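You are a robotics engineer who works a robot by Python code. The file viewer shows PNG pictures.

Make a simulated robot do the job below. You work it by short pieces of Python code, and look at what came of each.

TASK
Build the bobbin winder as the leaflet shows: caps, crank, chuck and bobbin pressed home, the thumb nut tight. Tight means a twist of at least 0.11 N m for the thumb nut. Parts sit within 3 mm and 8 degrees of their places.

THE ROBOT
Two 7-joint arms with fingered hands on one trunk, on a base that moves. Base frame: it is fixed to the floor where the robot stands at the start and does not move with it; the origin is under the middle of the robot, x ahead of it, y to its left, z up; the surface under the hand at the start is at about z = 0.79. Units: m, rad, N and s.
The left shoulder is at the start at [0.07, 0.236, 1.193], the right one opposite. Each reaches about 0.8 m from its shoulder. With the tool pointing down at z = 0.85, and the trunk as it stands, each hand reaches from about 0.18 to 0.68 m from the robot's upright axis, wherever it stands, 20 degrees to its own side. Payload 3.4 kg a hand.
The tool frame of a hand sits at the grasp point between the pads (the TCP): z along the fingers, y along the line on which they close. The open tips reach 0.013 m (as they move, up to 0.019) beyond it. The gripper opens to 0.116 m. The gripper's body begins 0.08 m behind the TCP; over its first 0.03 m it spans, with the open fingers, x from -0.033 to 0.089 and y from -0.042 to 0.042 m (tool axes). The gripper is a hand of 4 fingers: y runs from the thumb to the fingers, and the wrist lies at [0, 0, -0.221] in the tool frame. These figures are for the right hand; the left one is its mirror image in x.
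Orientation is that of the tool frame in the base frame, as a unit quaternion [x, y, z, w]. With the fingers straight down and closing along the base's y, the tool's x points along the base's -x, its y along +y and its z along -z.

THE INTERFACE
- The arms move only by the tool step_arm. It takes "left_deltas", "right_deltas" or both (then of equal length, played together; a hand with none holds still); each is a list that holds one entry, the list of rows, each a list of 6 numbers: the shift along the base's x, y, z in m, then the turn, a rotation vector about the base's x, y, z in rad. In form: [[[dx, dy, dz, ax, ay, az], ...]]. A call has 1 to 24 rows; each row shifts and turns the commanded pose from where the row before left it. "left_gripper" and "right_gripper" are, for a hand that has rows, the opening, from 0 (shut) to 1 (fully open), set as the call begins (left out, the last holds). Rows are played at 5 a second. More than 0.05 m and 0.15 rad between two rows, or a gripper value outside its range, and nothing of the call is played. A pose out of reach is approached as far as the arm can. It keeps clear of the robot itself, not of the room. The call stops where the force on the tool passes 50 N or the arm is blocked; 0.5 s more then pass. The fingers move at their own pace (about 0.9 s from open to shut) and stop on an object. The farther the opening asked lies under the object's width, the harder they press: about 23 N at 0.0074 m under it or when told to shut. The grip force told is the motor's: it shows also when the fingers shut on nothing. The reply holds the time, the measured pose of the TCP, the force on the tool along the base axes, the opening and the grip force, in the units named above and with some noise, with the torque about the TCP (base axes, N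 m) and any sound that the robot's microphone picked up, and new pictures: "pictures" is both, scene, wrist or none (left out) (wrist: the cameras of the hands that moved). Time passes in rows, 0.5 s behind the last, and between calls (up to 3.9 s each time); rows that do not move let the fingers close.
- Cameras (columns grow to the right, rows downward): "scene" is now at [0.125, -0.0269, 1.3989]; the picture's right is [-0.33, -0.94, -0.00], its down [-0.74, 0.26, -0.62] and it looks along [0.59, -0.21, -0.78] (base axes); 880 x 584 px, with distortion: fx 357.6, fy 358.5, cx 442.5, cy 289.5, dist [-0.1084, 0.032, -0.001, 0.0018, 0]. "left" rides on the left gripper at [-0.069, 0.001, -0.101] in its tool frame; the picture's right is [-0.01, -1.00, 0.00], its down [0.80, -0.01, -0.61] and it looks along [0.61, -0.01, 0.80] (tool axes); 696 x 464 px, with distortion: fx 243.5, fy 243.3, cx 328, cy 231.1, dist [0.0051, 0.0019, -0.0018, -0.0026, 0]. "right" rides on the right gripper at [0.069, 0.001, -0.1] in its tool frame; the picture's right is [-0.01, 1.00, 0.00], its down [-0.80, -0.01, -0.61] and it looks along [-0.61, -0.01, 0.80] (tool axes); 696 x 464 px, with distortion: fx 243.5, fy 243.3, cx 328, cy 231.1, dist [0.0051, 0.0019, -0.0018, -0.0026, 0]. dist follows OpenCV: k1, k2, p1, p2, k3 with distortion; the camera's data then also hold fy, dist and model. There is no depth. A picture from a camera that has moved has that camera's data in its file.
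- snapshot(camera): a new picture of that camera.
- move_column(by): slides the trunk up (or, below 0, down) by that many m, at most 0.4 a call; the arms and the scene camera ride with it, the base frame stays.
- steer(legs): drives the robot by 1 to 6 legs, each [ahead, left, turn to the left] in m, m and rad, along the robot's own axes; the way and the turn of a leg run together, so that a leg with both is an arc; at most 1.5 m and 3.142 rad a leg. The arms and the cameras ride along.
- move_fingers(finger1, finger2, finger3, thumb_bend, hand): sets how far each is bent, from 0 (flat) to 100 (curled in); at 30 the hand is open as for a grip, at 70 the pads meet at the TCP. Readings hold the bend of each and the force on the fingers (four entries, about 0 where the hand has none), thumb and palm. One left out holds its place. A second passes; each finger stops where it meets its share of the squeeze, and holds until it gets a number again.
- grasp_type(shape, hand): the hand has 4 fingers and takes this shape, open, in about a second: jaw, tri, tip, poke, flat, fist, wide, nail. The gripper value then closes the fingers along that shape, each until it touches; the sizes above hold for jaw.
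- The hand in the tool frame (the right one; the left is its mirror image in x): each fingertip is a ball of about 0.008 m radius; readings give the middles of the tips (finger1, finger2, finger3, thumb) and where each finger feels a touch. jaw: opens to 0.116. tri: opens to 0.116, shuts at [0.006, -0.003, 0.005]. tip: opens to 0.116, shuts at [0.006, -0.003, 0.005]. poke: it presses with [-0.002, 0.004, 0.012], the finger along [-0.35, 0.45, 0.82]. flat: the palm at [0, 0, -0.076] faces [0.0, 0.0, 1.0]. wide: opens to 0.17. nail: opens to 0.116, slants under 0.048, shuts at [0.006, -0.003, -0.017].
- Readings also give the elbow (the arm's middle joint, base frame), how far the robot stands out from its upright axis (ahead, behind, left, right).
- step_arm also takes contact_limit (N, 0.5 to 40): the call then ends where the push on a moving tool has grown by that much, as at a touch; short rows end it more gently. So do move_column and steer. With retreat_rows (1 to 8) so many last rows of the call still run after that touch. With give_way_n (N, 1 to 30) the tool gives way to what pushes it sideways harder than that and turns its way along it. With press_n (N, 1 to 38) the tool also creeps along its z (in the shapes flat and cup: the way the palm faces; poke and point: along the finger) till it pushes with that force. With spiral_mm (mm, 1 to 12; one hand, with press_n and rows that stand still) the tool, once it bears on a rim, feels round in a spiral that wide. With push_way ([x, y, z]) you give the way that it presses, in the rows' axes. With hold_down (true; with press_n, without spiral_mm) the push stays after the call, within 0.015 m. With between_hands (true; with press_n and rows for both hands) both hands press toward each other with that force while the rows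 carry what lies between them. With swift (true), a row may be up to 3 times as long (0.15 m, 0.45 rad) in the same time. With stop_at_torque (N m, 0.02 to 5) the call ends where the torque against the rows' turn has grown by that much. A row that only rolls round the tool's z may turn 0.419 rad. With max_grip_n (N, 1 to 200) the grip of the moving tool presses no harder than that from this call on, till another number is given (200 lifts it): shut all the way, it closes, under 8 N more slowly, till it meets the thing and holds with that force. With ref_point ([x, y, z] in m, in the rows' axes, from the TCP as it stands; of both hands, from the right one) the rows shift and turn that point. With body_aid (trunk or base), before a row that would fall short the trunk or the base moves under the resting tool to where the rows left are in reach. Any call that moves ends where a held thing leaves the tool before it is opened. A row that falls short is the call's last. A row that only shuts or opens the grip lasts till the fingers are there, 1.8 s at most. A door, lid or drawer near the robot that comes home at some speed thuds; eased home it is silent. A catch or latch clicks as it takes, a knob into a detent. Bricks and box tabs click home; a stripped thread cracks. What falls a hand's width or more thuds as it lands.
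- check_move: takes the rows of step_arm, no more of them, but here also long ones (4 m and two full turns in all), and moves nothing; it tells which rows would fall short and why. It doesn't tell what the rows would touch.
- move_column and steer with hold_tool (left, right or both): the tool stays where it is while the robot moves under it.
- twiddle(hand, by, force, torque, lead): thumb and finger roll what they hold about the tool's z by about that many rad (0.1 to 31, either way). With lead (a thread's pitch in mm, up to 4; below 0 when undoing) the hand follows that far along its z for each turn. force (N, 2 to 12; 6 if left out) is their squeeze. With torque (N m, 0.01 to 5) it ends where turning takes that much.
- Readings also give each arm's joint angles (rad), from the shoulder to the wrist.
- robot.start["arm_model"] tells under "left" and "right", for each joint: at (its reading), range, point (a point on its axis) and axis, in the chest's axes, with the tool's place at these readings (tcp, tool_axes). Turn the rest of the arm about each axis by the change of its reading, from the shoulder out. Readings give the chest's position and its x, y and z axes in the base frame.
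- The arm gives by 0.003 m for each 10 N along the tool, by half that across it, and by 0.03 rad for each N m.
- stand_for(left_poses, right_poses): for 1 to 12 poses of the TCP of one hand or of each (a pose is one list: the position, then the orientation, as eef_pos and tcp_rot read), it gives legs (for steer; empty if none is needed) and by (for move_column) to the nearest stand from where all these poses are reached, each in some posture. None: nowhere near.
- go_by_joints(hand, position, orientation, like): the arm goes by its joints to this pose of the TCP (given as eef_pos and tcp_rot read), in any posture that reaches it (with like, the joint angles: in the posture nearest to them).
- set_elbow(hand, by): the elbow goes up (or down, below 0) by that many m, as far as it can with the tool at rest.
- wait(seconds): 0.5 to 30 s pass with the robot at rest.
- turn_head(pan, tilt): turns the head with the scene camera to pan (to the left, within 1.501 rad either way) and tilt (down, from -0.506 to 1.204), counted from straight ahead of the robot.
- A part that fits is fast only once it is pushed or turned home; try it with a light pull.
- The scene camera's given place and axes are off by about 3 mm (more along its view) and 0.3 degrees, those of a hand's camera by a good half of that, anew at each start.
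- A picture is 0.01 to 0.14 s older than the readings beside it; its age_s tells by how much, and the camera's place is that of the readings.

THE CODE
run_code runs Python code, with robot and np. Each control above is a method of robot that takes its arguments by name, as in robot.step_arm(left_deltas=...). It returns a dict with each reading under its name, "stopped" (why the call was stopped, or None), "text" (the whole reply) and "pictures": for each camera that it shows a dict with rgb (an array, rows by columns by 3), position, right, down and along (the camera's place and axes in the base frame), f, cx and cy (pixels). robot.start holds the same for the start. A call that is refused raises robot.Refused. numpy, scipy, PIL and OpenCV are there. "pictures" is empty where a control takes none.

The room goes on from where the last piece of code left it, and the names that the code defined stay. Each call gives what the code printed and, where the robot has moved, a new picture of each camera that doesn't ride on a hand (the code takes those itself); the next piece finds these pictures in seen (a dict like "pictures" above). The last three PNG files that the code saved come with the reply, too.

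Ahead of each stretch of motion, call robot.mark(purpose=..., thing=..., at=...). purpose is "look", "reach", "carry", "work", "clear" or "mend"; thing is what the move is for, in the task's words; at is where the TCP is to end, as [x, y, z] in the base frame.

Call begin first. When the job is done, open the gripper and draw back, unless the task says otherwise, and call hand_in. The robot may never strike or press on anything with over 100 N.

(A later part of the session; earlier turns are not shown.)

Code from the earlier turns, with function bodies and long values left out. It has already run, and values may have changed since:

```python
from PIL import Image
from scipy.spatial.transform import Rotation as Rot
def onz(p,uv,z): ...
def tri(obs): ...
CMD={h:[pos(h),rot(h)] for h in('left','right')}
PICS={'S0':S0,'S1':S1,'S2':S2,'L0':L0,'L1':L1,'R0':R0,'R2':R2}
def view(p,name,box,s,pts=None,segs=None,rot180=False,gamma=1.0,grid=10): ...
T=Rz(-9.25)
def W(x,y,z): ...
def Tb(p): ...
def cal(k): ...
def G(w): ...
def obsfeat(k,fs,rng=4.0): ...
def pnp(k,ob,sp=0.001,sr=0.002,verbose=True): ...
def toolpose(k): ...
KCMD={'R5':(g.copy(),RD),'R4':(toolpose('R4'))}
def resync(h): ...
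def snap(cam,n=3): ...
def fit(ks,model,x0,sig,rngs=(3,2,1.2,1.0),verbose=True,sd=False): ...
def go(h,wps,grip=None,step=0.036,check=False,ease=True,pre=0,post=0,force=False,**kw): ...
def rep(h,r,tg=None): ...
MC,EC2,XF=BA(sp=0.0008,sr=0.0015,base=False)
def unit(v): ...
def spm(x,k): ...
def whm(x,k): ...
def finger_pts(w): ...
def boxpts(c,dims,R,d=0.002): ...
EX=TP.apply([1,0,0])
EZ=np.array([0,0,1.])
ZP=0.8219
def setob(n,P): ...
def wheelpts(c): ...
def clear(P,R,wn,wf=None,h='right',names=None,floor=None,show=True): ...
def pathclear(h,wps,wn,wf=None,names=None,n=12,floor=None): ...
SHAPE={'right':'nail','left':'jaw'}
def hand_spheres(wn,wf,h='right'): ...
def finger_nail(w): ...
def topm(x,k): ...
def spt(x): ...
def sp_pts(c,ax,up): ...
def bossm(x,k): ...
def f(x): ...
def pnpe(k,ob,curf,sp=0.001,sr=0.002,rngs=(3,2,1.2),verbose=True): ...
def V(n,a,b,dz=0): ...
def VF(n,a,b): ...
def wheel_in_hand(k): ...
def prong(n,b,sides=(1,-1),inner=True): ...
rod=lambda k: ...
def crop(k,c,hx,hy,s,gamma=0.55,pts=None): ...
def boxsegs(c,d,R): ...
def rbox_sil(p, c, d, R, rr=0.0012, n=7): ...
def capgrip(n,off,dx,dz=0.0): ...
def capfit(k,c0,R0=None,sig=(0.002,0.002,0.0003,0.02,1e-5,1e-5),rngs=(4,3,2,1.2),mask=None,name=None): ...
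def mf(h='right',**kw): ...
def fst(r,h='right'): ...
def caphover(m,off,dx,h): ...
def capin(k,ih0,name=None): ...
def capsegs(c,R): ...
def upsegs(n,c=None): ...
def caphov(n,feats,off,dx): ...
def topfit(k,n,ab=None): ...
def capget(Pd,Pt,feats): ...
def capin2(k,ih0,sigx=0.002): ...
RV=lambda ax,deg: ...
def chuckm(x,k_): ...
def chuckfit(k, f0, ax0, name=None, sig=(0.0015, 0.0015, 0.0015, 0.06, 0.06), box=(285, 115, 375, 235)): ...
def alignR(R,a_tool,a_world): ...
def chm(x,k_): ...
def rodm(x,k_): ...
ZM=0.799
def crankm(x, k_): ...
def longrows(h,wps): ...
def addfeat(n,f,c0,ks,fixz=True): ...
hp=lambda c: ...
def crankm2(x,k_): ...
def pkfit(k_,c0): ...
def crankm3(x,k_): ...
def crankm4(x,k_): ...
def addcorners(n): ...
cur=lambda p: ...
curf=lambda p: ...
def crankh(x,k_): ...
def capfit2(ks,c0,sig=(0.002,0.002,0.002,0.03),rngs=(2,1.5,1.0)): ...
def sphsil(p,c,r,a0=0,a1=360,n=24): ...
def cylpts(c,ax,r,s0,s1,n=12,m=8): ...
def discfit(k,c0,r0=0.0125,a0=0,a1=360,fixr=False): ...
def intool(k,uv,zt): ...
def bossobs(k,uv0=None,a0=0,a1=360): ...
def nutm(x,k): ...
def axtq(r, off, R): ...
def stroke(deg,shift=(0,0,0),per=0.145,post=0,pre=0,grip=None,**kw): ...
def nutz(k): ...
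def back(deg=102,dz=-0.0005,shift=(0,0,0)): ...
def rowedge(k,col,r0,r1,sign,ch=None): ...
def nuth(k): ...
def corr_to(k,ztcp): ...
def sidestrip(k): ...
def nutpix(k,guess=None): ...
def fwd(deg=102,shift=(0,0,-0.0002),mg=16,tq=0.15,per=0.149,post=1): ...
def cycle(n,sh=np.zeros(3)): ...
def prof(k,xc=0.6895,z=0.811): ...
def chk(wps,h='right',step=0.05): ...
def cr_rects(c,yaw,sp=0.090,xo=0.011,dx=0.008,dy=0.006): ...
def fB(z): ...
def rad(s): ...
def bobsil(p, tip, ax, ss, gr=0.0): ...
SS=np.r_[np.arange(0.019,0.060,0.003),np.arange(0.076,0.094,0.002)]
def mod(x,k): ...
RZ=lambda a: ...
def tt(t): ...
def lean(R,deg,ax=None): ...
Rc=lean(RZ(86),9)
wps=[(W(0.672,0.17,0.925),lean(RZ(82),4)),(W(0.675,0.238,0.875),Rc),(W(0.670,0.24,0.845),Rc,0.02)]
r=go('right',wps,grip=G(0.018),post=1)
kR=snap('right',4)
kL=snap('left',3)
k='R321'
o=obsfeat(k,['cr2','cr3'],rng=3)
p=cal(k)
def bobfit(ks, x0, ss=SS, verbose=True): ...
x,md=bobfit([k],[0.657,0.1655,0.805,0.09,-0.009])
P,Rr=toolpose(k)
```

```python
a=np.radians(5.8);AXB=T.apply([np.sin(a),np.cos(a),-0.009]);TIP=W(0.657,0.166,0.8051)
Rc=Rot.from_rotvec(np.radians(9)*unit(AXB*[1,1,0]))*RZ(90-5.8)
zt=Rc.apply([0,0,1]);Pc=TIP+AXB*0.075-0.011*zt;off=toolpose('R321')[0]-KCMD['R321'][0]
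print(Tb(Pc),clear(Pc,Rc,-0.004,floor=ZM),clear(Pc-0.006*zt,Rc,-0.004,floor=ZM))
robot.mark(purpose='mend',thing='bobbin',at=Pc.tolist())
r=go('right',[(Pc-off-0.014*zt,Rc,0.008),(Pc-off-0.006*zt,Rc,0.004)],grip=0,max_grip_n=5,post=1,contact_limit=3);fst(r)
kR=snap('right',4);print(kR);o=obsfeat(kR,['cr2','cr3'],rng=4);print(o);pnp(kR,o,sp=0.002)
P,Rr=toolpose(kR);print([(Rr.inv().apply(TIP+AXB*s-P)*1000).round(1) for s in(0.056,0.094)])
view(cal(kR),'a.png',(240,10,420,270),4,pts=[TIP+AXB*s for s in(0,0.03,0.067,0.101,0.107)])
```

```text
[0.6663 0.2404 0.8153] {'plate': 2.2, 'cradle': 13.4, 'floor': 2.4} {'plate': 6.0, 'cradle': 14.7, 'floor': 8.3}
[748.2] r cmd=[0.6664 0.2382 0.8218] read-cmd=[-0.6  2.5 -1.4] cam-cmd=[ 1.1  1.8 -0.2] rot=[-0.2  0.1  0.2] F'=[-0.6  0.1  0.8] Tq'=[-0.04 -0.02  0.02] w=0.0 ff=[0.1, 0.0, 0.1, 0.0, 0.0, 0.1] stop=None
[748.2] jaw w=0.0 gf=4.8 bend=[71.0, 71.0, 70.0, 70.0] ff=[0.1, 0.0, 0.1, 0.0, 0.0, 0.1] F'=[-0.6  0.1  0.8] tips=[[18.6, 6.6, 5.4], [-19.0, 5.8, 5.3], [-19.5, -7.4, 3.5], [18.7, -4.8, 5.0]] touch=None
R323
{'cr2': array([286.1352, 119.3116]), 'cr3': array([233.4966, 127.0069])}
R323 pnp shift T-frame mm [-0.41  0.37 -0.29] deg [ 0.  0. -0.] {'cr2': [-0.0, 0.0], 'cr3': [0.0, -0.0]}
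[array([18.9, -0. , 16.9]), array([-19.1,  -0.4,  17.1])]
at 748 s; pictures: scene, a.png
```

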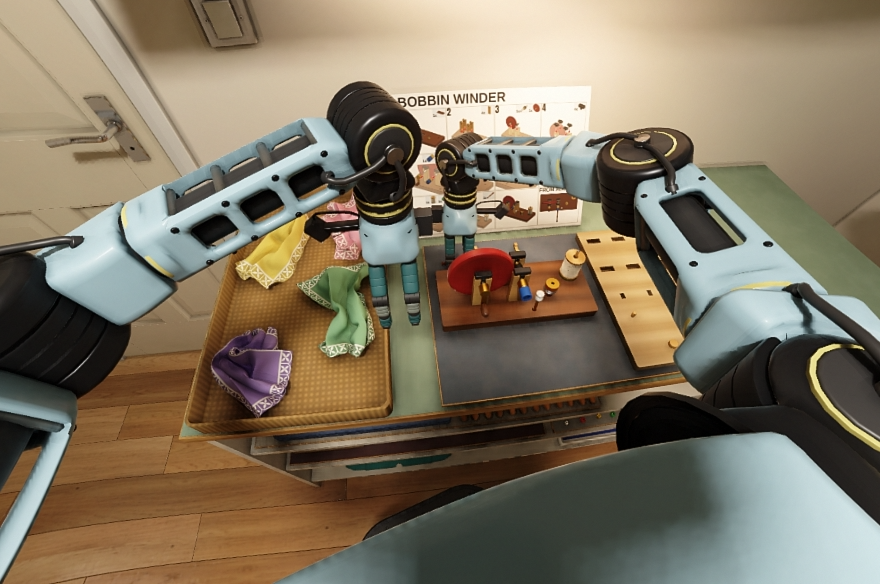

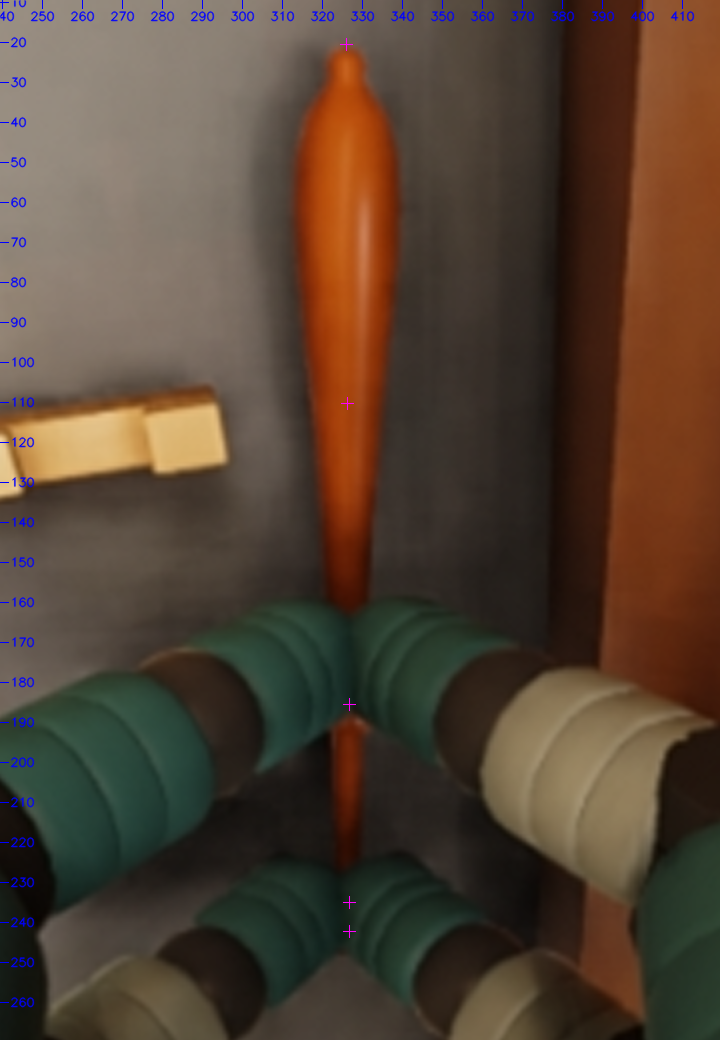

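```python
P0=CMD['right'][0].copy()
r=go('right',[(P0+0.004*zt,Rc,0.002),(P0+0.0072*zt,Rc,0.0008)],contact_limit=2,ease=False,post=1);fst(r)
kR=snap('right',3);print(kR);o=obsfeat(kR,['cr2','cr3'],rng=4);pnp(kR,o,sp=0.002)
P,Rr=toolpose(kR);print(Tb(P),[(Rr.inv().apply(TIP+AXB*s-P)*1000).round(1) for s in(0.056,0.094)])
view(cal(kR),'a.png',(240,10,420,270),4,pts=[TIP+AXB*s for s in(0,0.03,0.067,0.101,0.107)])
```

```text
[749.9] r cmd=[0.6652 0.2383 0.8147] read-cmd=[0.  3.7 3.3] cam-cmd=[0.2 2.5 4.1] rot=[-0.2  0.1  0.2] F'=[ 0.5 -0.3  1.8] Tq'=[-0.06 -0.01  0.  ] w=0.0 ff=[0.1, 0.0, 0.0, 0.1, 0.1, 0.0] stop=stopped in row 6 (right hand): the force on the tool changed by as muc
[749.9] jaw w=0.0 gf=4.9 bend=[71.0, 71.0, 70.0, 70.0] ff=[0.1, 0.0, 0.0, 0.1, 0.1, 0.0] F'=[ 0.5 -0.3  1.8] tips=[[18.7, 3.9, 5.0], [-19.0, 5.8, 5.3], [-19.5, -7.4, 3.5], [19.6, -4.2, 4.9]] touch=None
R324
R324 pnp shift T-frame mm [ 0.71  0.26 -0.27] deg [ 0. -0. -0.] {'cr2': [-0.0, 0.0], 'cr3': [0.0, -0.0]}
[0.6662 0.2411 0.8185] [array([19.6, -0.5, 14. ]), array([-18.4,  -0.8,  14.2])]
at 750 s; pictures: scene, a.png
```

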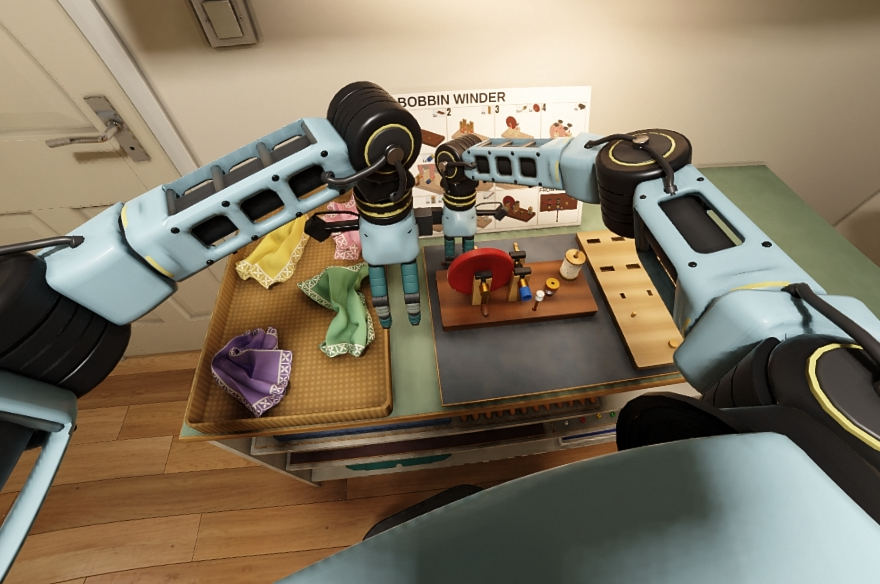

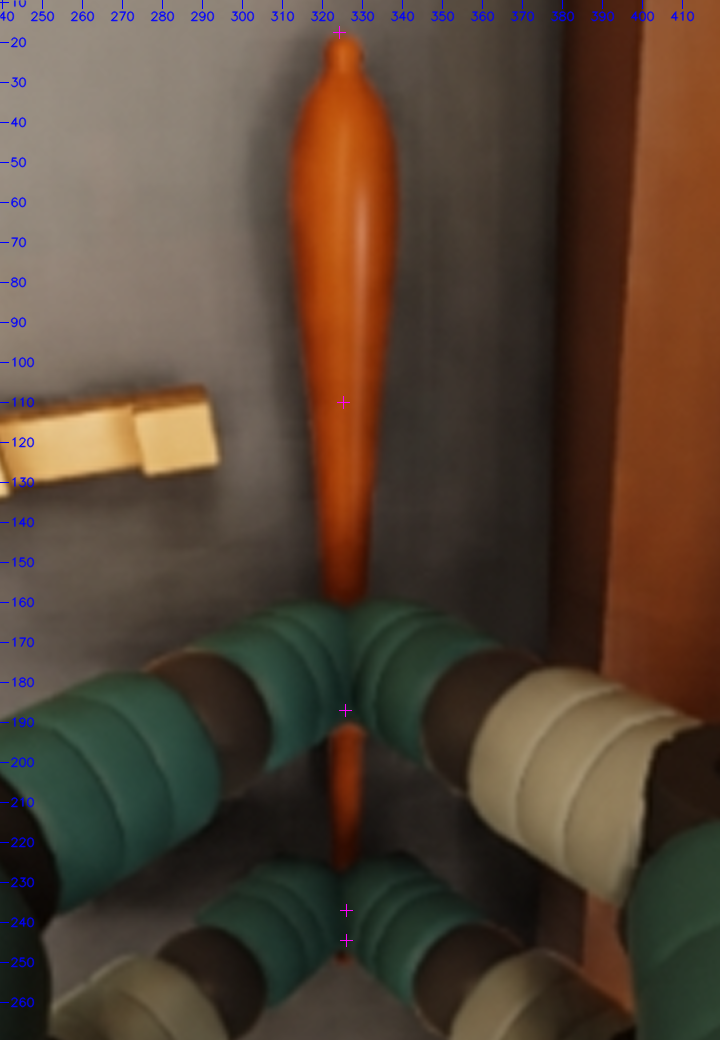

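```python
r=go('right',[],pre=5,press_n=2.5);fst(r)
kR=snap('right',3);print(kR);o=obsfeat(kR,['cr2','cr3'],rng=4);pnp(kR,o,sp=0.002)
P,Rr=toolpose(kR);print(Tb(P),[(Rr.inv().apply(TIP+AXB*s-P)*1000).round(1) for s in(0.056,0.094)])
view(cal(kR),'a.png',(240,0,420,270),4,pts=[TIP+AXB*s for s in(0,0.03,0.067,0.101,0.107)])
print(r['text'][-400:])
```

```text
[751.0] r cmd=[0.6654 0.2414 0.8184] read-cmd=[-0.4  0.4 -0.6] cam-cmd=[-0.2 -0.8  0.1] rot=[-0.  0.  0.] F'=[-0.1  0.8  2.1] Tq'=[-0.04 -0.01 -0.02] w=0.0 ff=[0.1, 0.0, 0.0, 0.1, 0.0, 0.1] stop=None
[751.0] jaw w=0.0 gf=4.5 bend=[71.0, 71.0, 70.0, 70.0] ff=[0.1, 0.0, 0.0, 0.1, 0.0, 0.1] F'=[-0.1  0.8  2.1] tips=[[18.7, 3.9, 5.0], [-19.0, 5.8, 5.3], [-19.5, -7.4, 3.5], [19.6, -4.2, 4.9]] touch=None
R325
R325 pnp shift T-frame mm [ 0.8   0.34 -0.27] deg [ 0. -0. -0.] {'cr2': [-0.0, 0.0], 'cr3': [0.0, -0.0]}
[0.6659 0.2409 0.8183] [array([19.4, -0.7, 13.8]), array([-18.6,  -1.1,  13.9])]
61]
right_elbow: [0.4706, 0.0037, 1.1538]
right joints allow a turn about the tool's z of: [2.269, -3.665]
trunk travel left (down, up): [-0.698, 0.242]
robot x, y, heading: [0.1142, 0.3129, 0.139]
stands out: [0.636, 0.263, 0.289, 0.43]
chest position: [0.1157, 0.3138, 1.1913]
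chest axes: [[0.9906, 0.1368, -0.0032], [-0.1368, 0.9906, 0.001], [0.0033, -0.0006, 1.0]]
head pan, tilt: [-0.421, 0.949]
at 751 s; pictures: scene, a.png
```

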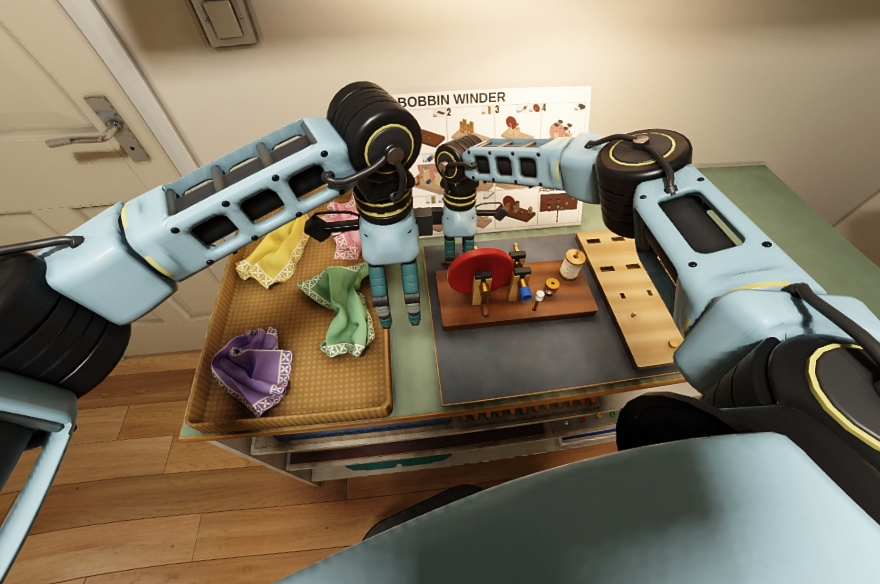

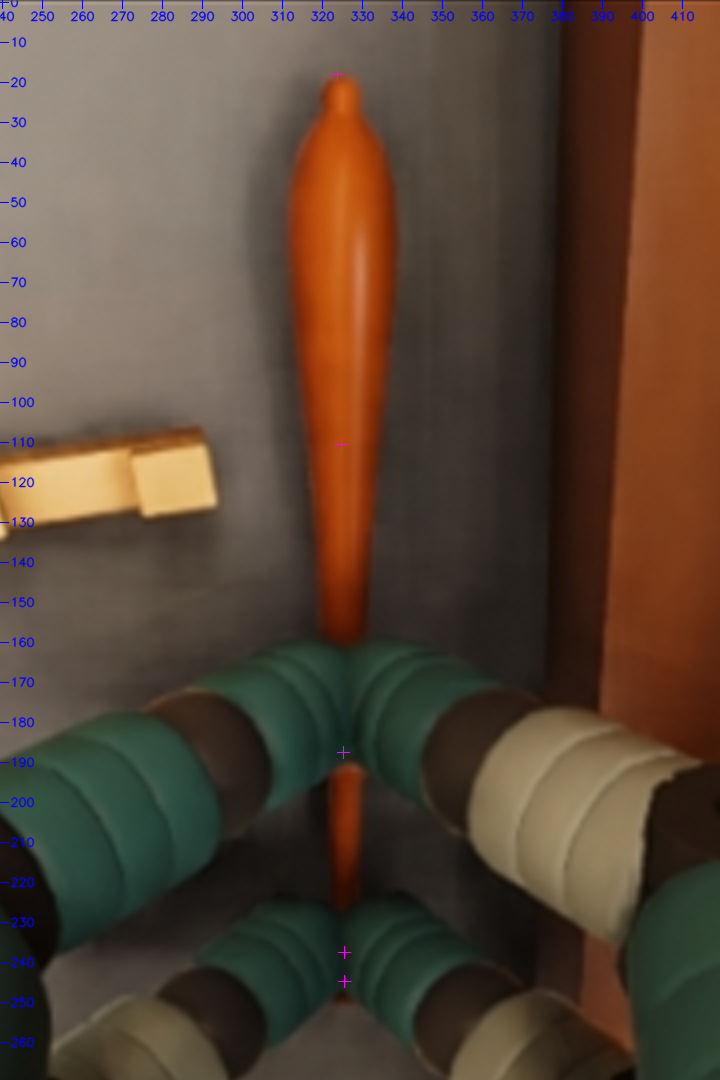

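```python
P0=CMD['right'][0].copy();dv=unit(AXB*[1,1,0])*0.041+0.002*EX
robot.mark(purpose='mend',thing='bobbin',at=(P0+dv).tolist())
r=go('right',[(P0+dv,CMD['right'][1],0.005)],press_n=2.5,push_way=[0,0,-1]);fst(r)
kR=snap('right',3);print(kR);o=obsfeat(kR,['cr2','cr3'],rng=4);print(o);pnp(kR,o,sp=0.002)
P,Rr=toolpose(kR);print(Tb(P))
Image.fromarray(PICS[kR]['rgb'].astype(np.uint8)).save('b.png')
view(cal(kR),'a.png',(200,0,420,270),4,pts=[TIP+dv+AXB*s for s in(0,0.03,0.067,0.101,0.107)])
```

```text
[753.5] r cmd=[0.6712 0.282  0.8182] read-cmd=[-0.2 -0.5 -1.1] cam-cmd=[ 1.3 -0.4 -0. ] rot=[-0.  -0.1 -0.1] F'=[-0.3 -1.9  3. ] Tq'=[-0.07  0.02 -0.01] w=0.0 ff=[0.1, 0.0, 0.0, 0.0, 0.1, 0.0] stop=None
[753.5] jaw w=0.0 gf=4.7 bend=[71.0, 71.0, 70.0, 70.0] ff=[0.1, 0.0, 0.0, 0.0, 0.1, 0.0] F'=[-0.3 -1.9  3. ] tips=[[18.7, 3.9, 5.0], [-19.7, 4.2, 4.5], [-19.5, -7.4, 3.5], [19.6, -4.2, 4.9]] touch=None
R326
{}
Traceback (most recent call last):
  File "code285", line 4, in <module>
    kR=snap('right',3);print(kR);o=obsfeat(kR,['cr2','cr3'],rng=4);print(o);pnp(kR,o,sp=0.002)
                                                                            ~~~^^^^^^^^^^^^^^^
  File "code23", line 16, in pnp
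    s=least_squares(f,np.zeros(6));EC[k]=s.x*s6
  File "code23", line 14, in f
    q=corr(PICS[k],MC[k[0]]+z*s6);e=np.concatenate([(proj(q,XF[n])[0]-uv)/0.35 for n,uv in ob.items()])
                                    ~~~~~~~~~~~~~~^^^^^^^^^^^^^^^^^^^^^^^^^^^^^^^^^^^^^^^^^^^^^^^^^^^^^
ValueError: need at least one array to concatenate
at 754 s; pictures: scene
```

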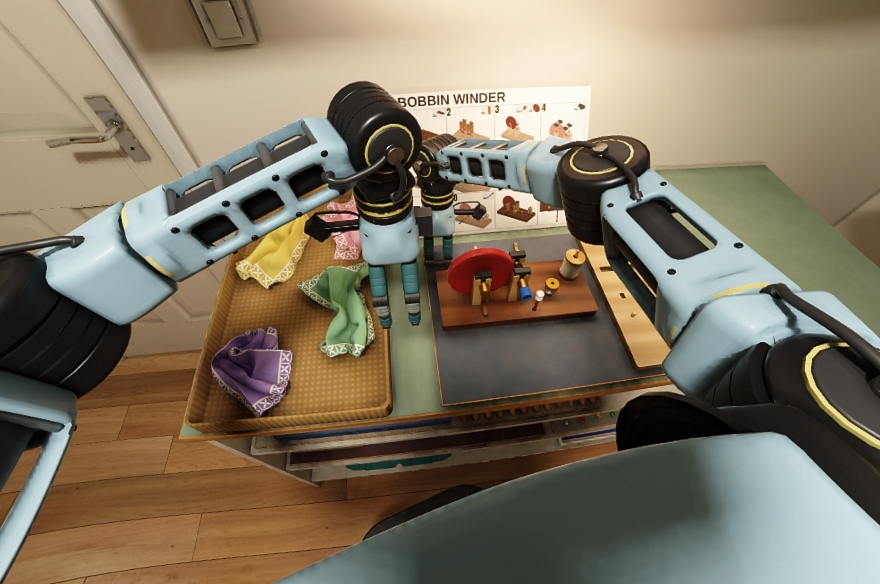

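```python
kR='R326'
Image.fromarray(PICS[kR]['rgb'].astype(np.uint8)).save('b.png')
view(cal(kR),'a.png',(200,0,420,270),4,pts=[TIP+dv+AXB*s for s in(0,0.03,0.067,0.101,0.107)])
print(Tb(onz(cal(kR),(325,18),0.805)))
```

```text
[0.663  0.2066 0.805 ]
at 754 s; pictures: b.png, a.png
```

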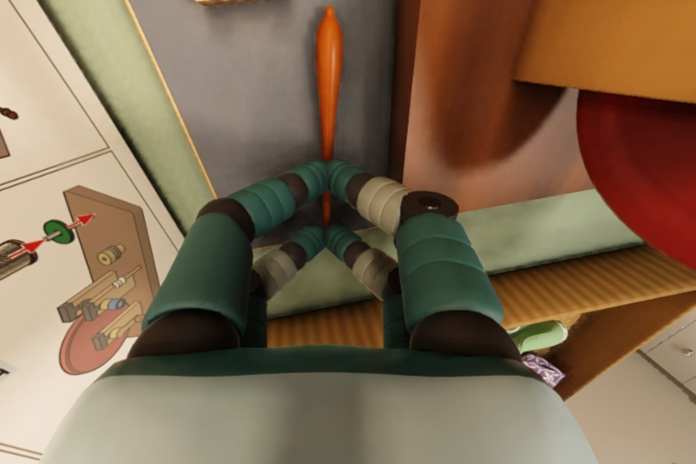

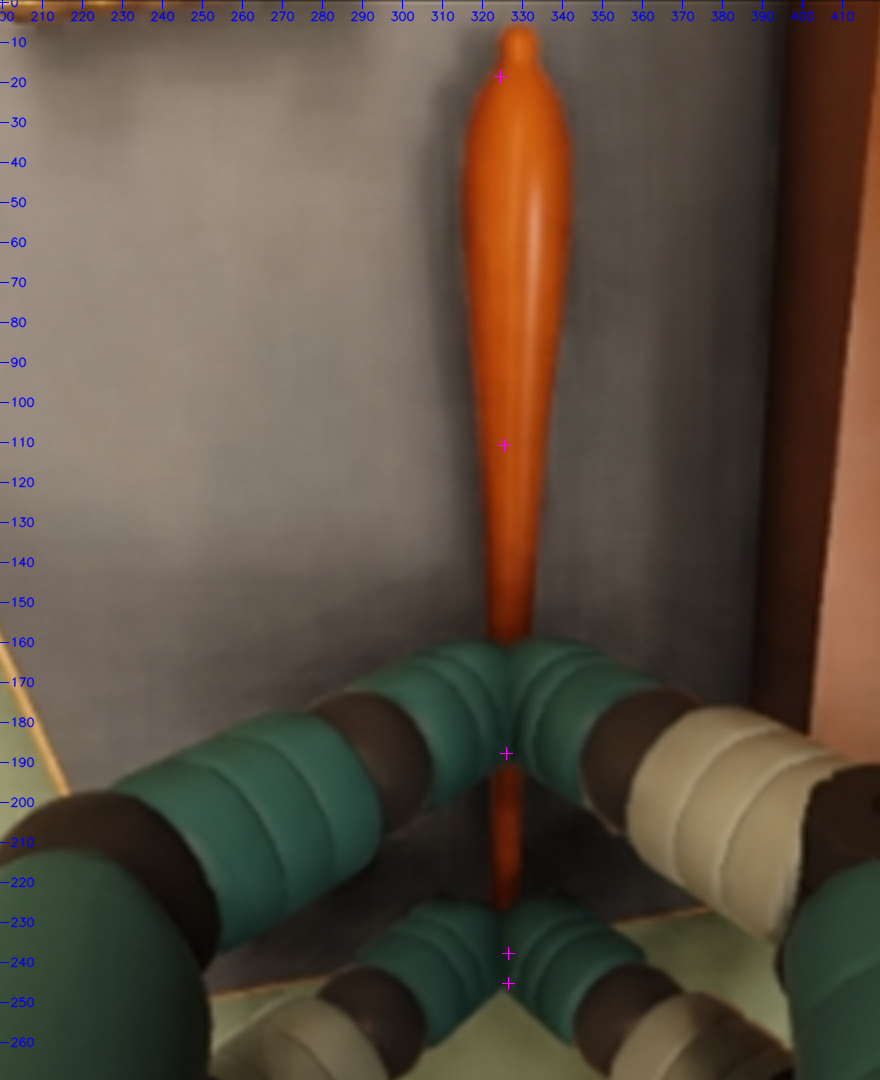

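```python
print(Tb(onz(cal('R326'),(329.2,6),0.805)))
P0,R0=CMD['right'];rp=P0+R0.apply([0,0,0.0138]);print(Tb(rp))
w1=rp+T.apply([0.003,0.004,0]);w2=rp+T.apply([0.0185,0.004,0])
wps=[(w1+0.0138*EZ,RZ(86),0.002),(w2+0.0138*EZ,RZ(91),0.003)]
print(pathclear('right',wps,-0.004))
robot.mark(purpose='mend',thing='bobbin',at=wps[-1][0].tolist())
r=go('right',wps,press_n=2.5,push_way=[0,0,-1],ease=False);fst(r)
kR=snap('right',3);print(kR)
Image.fromarray(PICS[kR]['rgb'].astype(np.uint8)).save('b.png')
view(cal(kR),'a.png',(220,0,440,270),4)
```

```text
[0.6612 0.2037 0.805 ]
[0.6696 0.2817 0.804 ]
{'plate': 5.5}
[756.0] r cmd=[0.6881 0.2857 0.8178] read-cmd=[-1.8 -0.5  0.5] cam-cmd=[0.2 1.3 1.3] rot=[ 0.2 -0.2 -0. ] F'=[-1.4  0.2  3.9] Tq'=[-0.03  0.06 -0.06] w=0.0 ff=[0.1, 0.0, 0.1, 0.0, 0.0, 0.0] stop=None
[756.0] jaw w=0.0 gf=5.0 bend=[71.0, 71.0, 70.0, 70.0] ff=[0.1, 0.0, 0.1, 0.0, 0.0, 0.0] F'=[-1.4  0.2  3.9] tips=[[18.4, 4.4, 4.8], [-19.7, 4.2, 4.5], [-19.5, -7.5, 4.4], [19.6, -4.2, 4.9]] touch=None
R327
at 759 s; pictures: scene, b.png, a.png
```

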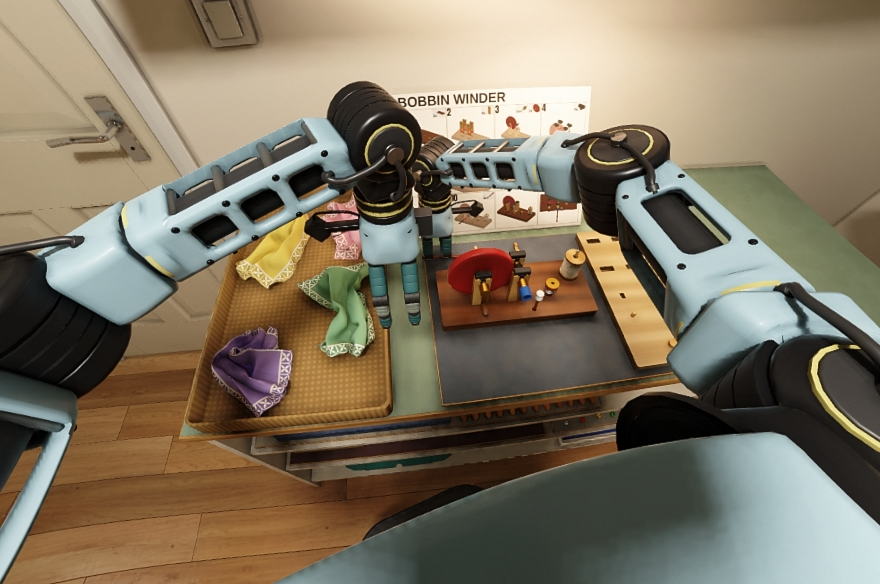

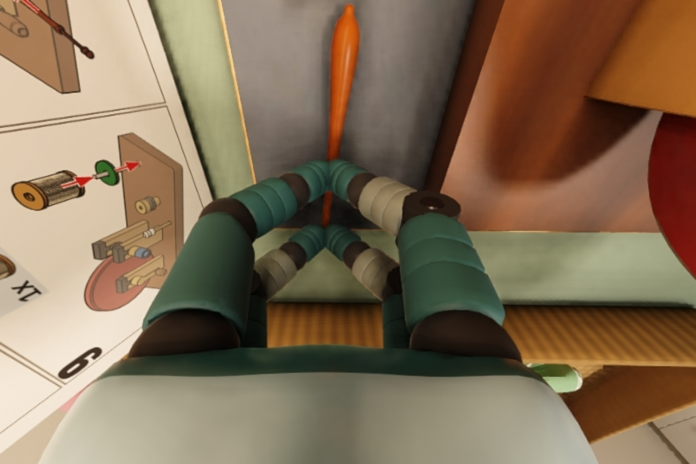

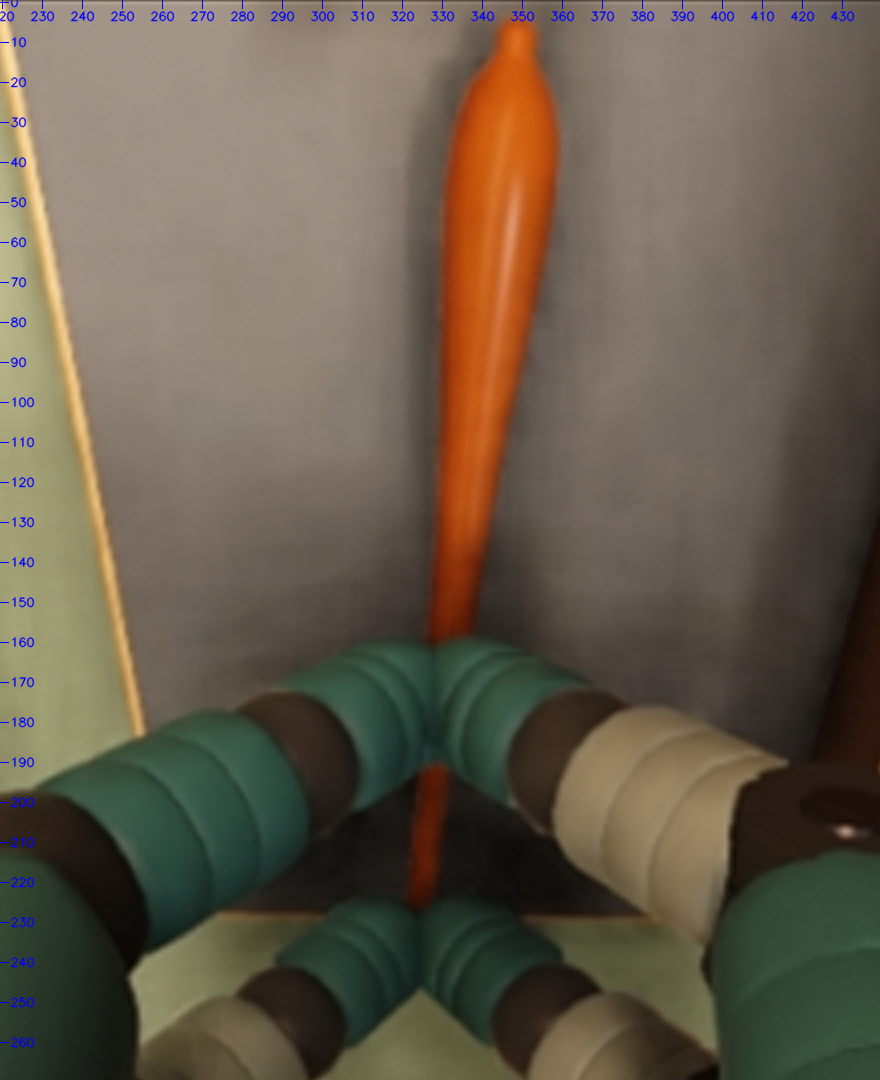

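```python
p=cal('R327');t0=onz(p,(349.3,3.5),0.805);t1=onz(p,(325.3,215),0.804);print(Tb(t0),Tb(t1))
AXB=unit((t1-t0)*[1,1,0]);hdg=np.degrees(np.arctan2(Tb(AXB)[0],Tb(AXB)[1]));print(hdg)
SHAPE['right']='nail'
Rn=RZ(90-hdg);Pn=t0+AXB*0.045;Pn[2]=0.7999+0.009-0.0172
for w in(0.02,0.016,0.004): print(w,clear(Pn,Rn,w))
Ph=Pn+0.06*EZ
SHAPE['right']='jaw';print('open',clear(Ph,Rn,0.116))
```

```text
[0.6813 0.2077 0.805 ] [0.6893 0.2969 0.804 ]
5.108187049426673
0.02 {'plate': -2.8, 'leaf': 4.3}
0.016 {'plate': -2.2, 'leaf': 5.1}
0.004 {'plate': -1.2, 'leaf': 7.3}
open {'leaf': 2.9}
at 759 s; pictures: none, as the robot has not moved
```

```python
ims=[]
for k in('R76','R79'):
    p=cal(k);P,Rr=toolpose(k);w={'R76':0.026,'R79':0.003}[k]
    J=finger_nail(w);sg=[]
    for sy in(1,-1):
        for j,rr in zip(J[:3],(0.008,0.009,0.0105)): sg.append(sphsil(p,P+Rr.apply([0.019,sy*j[0],j[1]]),rr)[0])
    ims.append(view(p,None,(60,150,600,400),2.6,segs=sg,grid=20,gamma=0.7))
Image.fromarray(np.vstack(ims)).save('a.png')
# leaflet plane: same printed points in two pictures
view(cal('R327'),'b.png',(0,0,220,330),3.5,grid=20)
view(cal('R321'),'c.png',(0,60,220,390),3.5,grid=20)
```

```text
at 759 s; pictures: a.png, b.png, c.png
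```

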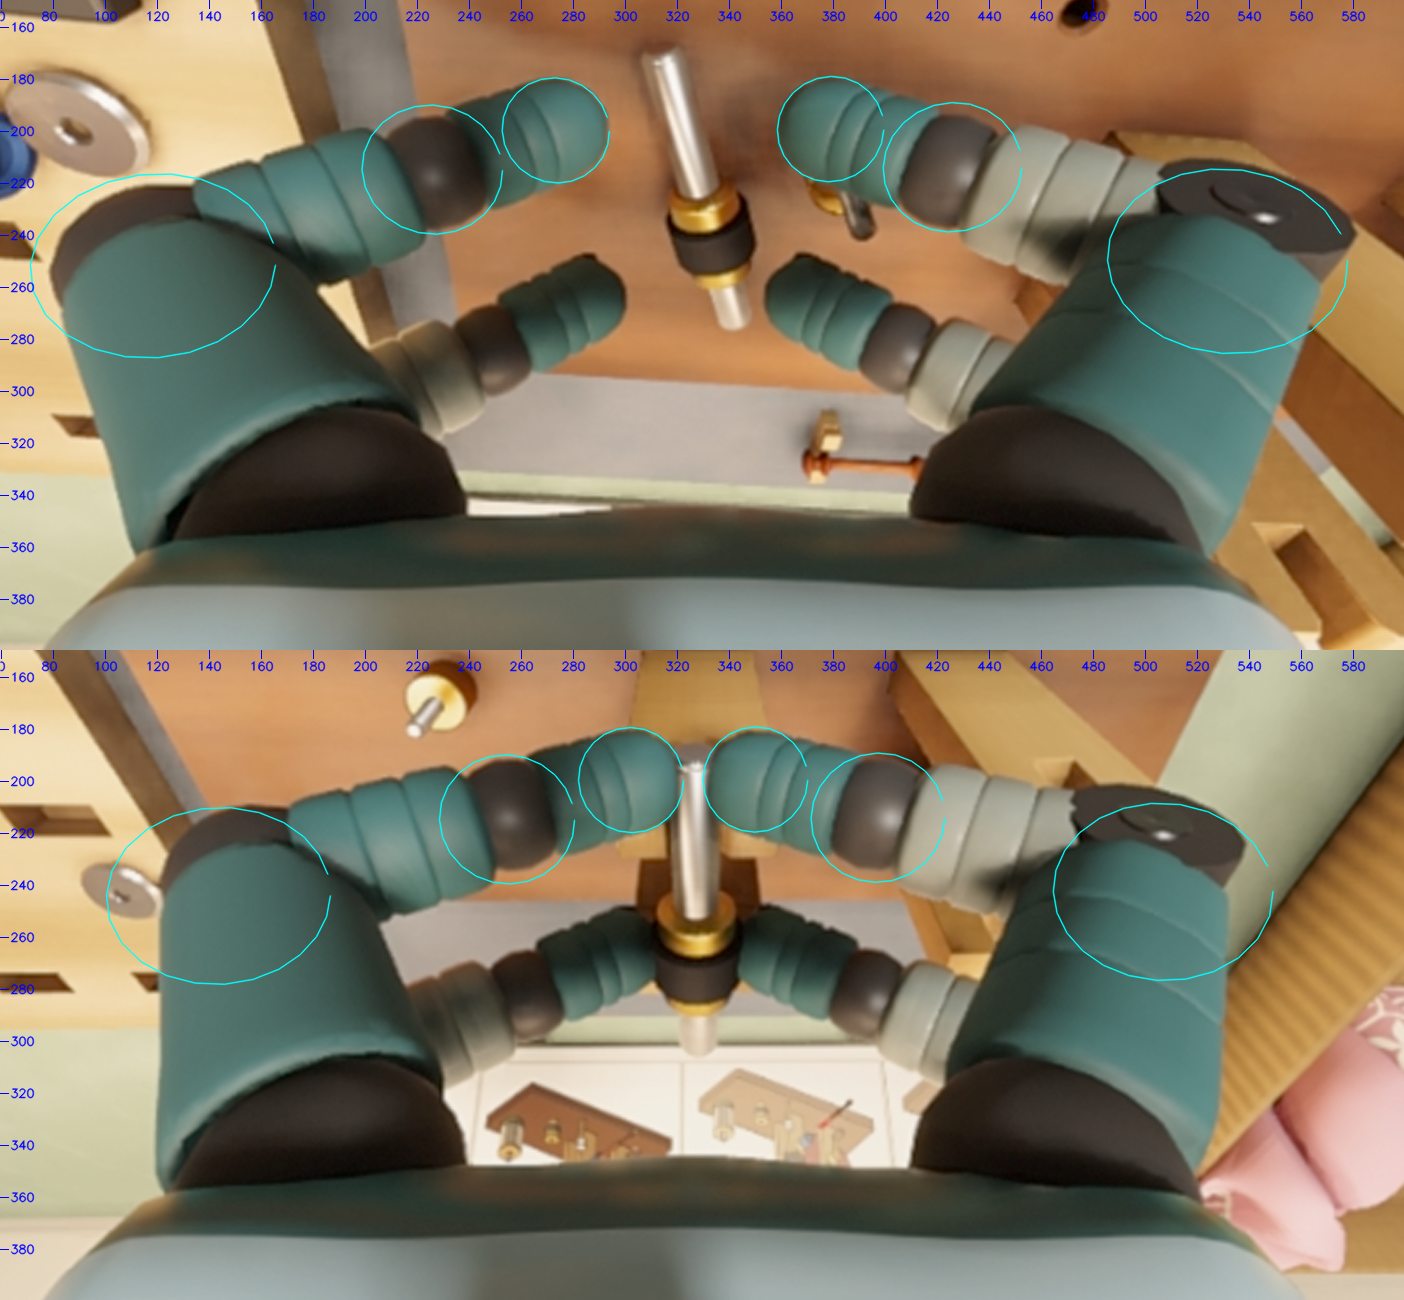

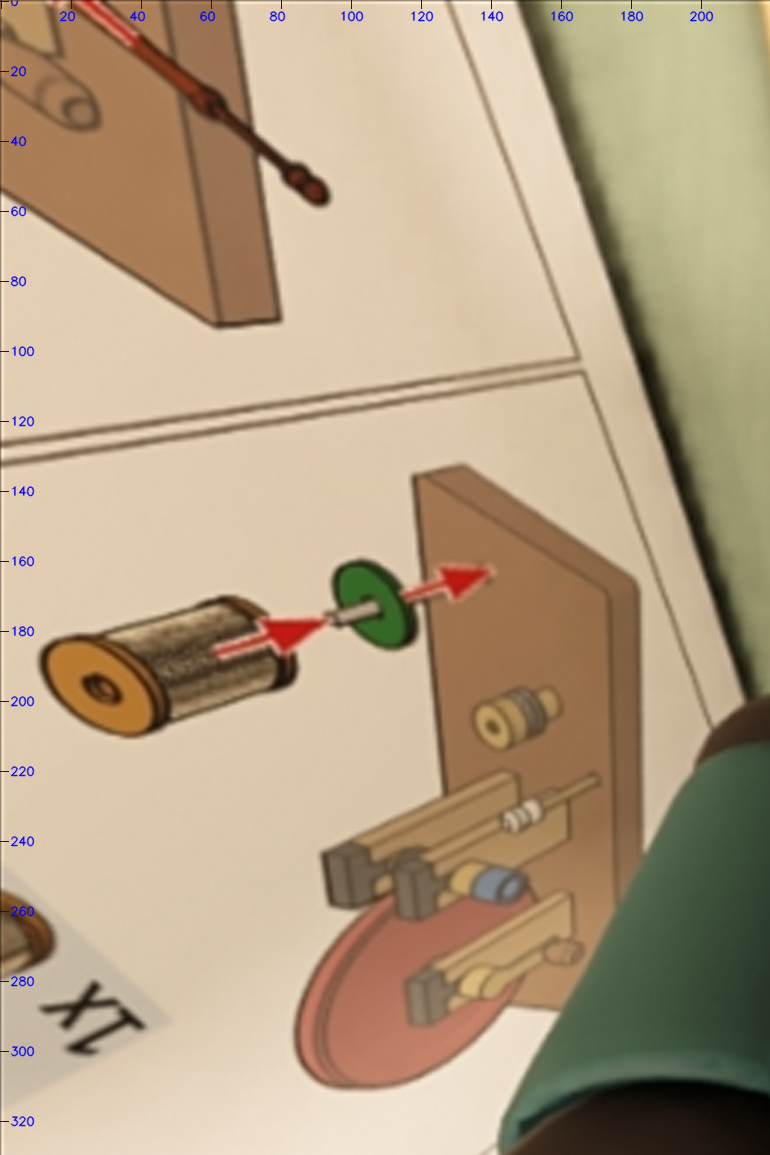

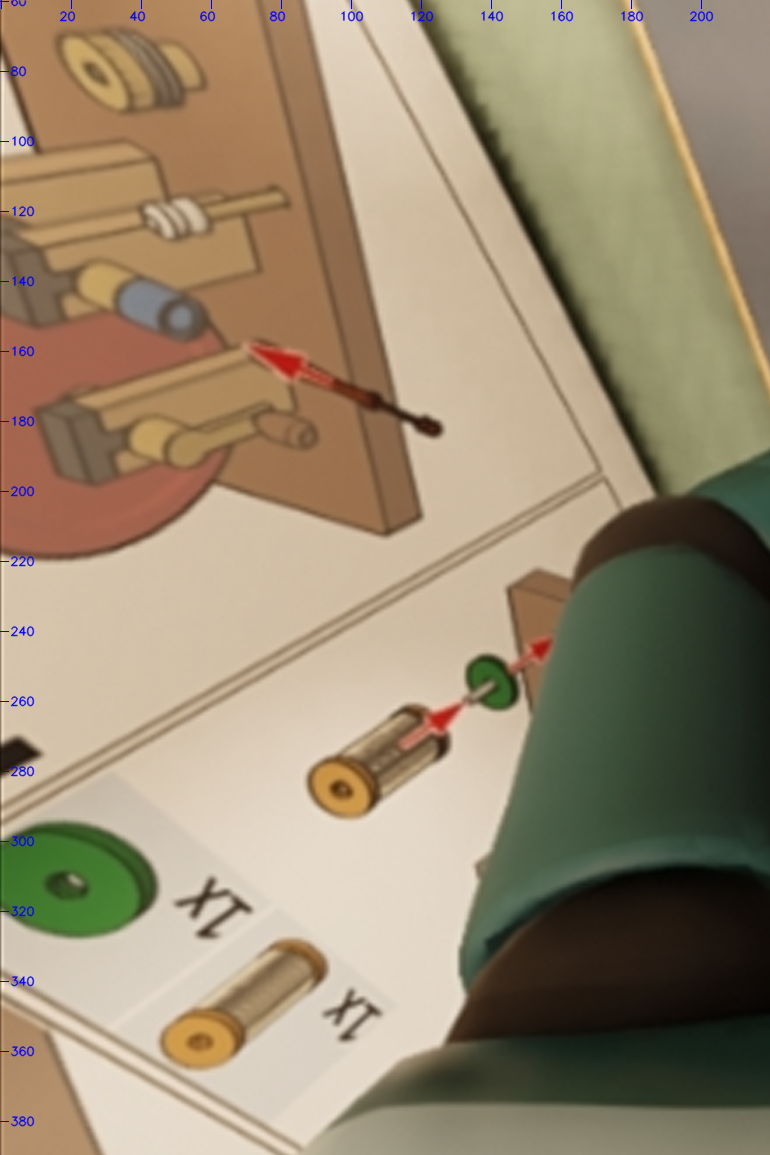

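```python
for a,b in(((29,196.5),(97.3,285)),((165.5,104),(171.5,195)),((62,93),(109.5,212.5)),((105.5,173),(139,255.5)),((118,135.5),(144.5,227.5))):
    X,res=tri([(cal('R327'),a),(cal('R321'),b)]);print(Tb(X).round(4),res)
```

```text
[0.789  0.262  0.8478] [array([ 1.1, -0.9]), array([-0.5,  0.8])]
[0.7623 0.2419 0.7971] [array([ 0.9, -0.3]), array([-0.6,  0.3])]
[0.7785 0.234  0.8261] [array([ 0.9, -0.4]), array([-0.5,  0.4])]
[0.7783 0.2622 0.8277] [array([ 0.7, -0.4]), array([-0.4,  0.4])]
[0.7732 0.2499 0.8186] [array([ 0.9, -0.4]), array([-0.6,  0.5])]
at 759 s; pictures: none, as the robot has not moved
```

```python
setob('leaf',np.array([W(0.7605+0.52*(z-0.797),y,z) for y in np.arange(-0.1,0.35,0.005) for z in np.arange(0.79,1.1,0.005)]))
P0,R0=CMD['right']
w2=P0+0.008*EX
robot.mark(purpose='mend',thing='bobbin',at=w2.tolist())
r=go('right',[(w2,RZ(95),0.002)],press_n=2.0,push_way=[0,0,-1],ease=False);fst(r)
kR=snap('right',2)
P1=CMD['right'][0].copy()
Ph=W(0.696,0.254,0.85)
print('open',clear(Ph,RZ(90),0.116))
robot.mark(purpose='mend',thing='bobbin',at=Ph.tolist())
r=go('right',[(P1+0.004*EZ,RZ(95),0.002)],ease=False);fst(r)
kR1=snap('right',2)
r=go('right',[(P1+0.016*EZ,RZ(94),0.01),(Ph,RZ(90),0.02)],grip=G(0.06),ease=False);fst(r)
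kR2=snap('right',3);print(kR,kR1,kR2)
Image.fromarray(np.hstack([view(cal(k),None,(240,0,420,290),3,grid=20) for k in(kR,kR1,kR2)])).save('a.png')
Image.fromarray(PICS[kR2]['rgb'].astype(np.uint8)).save('b.png')
```

```text
[761.0] r cmd=[0.6953 0.2862 0.8187] read-cmd=[ 0.3 -0.   0.8] cam-cmd=[ 1.2 -0.2  1.1] rot=[ 0.   0.2 -0.3] F'=[-1.4  0.7  1.7] Tq'=[-0.01 -0.   -0.06] w=0.0 ff=[0.0, 0.1, 0.0, 0.0, 0.0, 0.0] stop=None
[761.0] jaw w=0.0 gf=5.4 bend=[71.0, 71.0, 70.0, 70.0] ff=[0.0, 0.1, 0.0, 0.0, 0.0, 0.0] F'=[-1.4  0.7  1.7] tips=[[18.4, 4.4, 4.8], [-19.7, 4.2, 4.5], [-19.4, -7.2, 5.4], [19.6, -4.2, 4.9]] touch=None
open {'leaf': 12.7}
[764.9] r cmd=[0.696  0.2861 0.8237] read-cmd=[-1.6  1.1 -0.7] cam-cmd=[-0.2  0.3  0.1] rot=[-0.  -0.2  0.3] F'=[0.  0.4 0.8] Tq'=[-0.01  0.01  0.02] w=0.0 ff=[0.0, 0.0, 0.0, 0.1, 0.1, 0.1] stop=None
[764.9] jaw w=0.0 gf=4.9 bend=[71.0, 71.0, 70.0, 70.0] ff=[0.0, 0.0, 0.0, 0.1, 0.1, 0.1] F'=[0.  0.4 0.8] tips=[[18.4, 4.4, 4.8], [-18.9, 5.6, 5.0], [-19.4, -7.2, 5.4], [19.6, -4.2, 4.9]] touch=None
[768.4] r cmd=[0.696 0.254 0.85 ] read-cmd=[-0.7  0.3 -1. ] cam-cmd=[ 0.8  1.5 -1.2] rot=[ 0.  -0.3  0.2] F'=[ 0.3 -0.1  0.2] Tq'=[-0.02 -0.02 -0.03] w=0.0603 ff=[0.1, 0.0, 0.0, 0.0, 0.1, 0.0] stop=None
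[768.4] jaw w=0.0603 gf=0.1 bend=[49.0, 49.0, 50.0, 49.0] ff=[0.1, 0.0, 0.0, 0.0, 0.1, 0.0] F'=[ 0.3 -0.1  0.2] tips=[[19.8, 37.6, 5.2], [-19.5, 37.7, 6.0], [-18.6, -37.6, 5.1], [18.9, -36.6, 4.9]] touch=None
R328 R329 R330
at 768 s; pictures: scene, a.png, b.png
```

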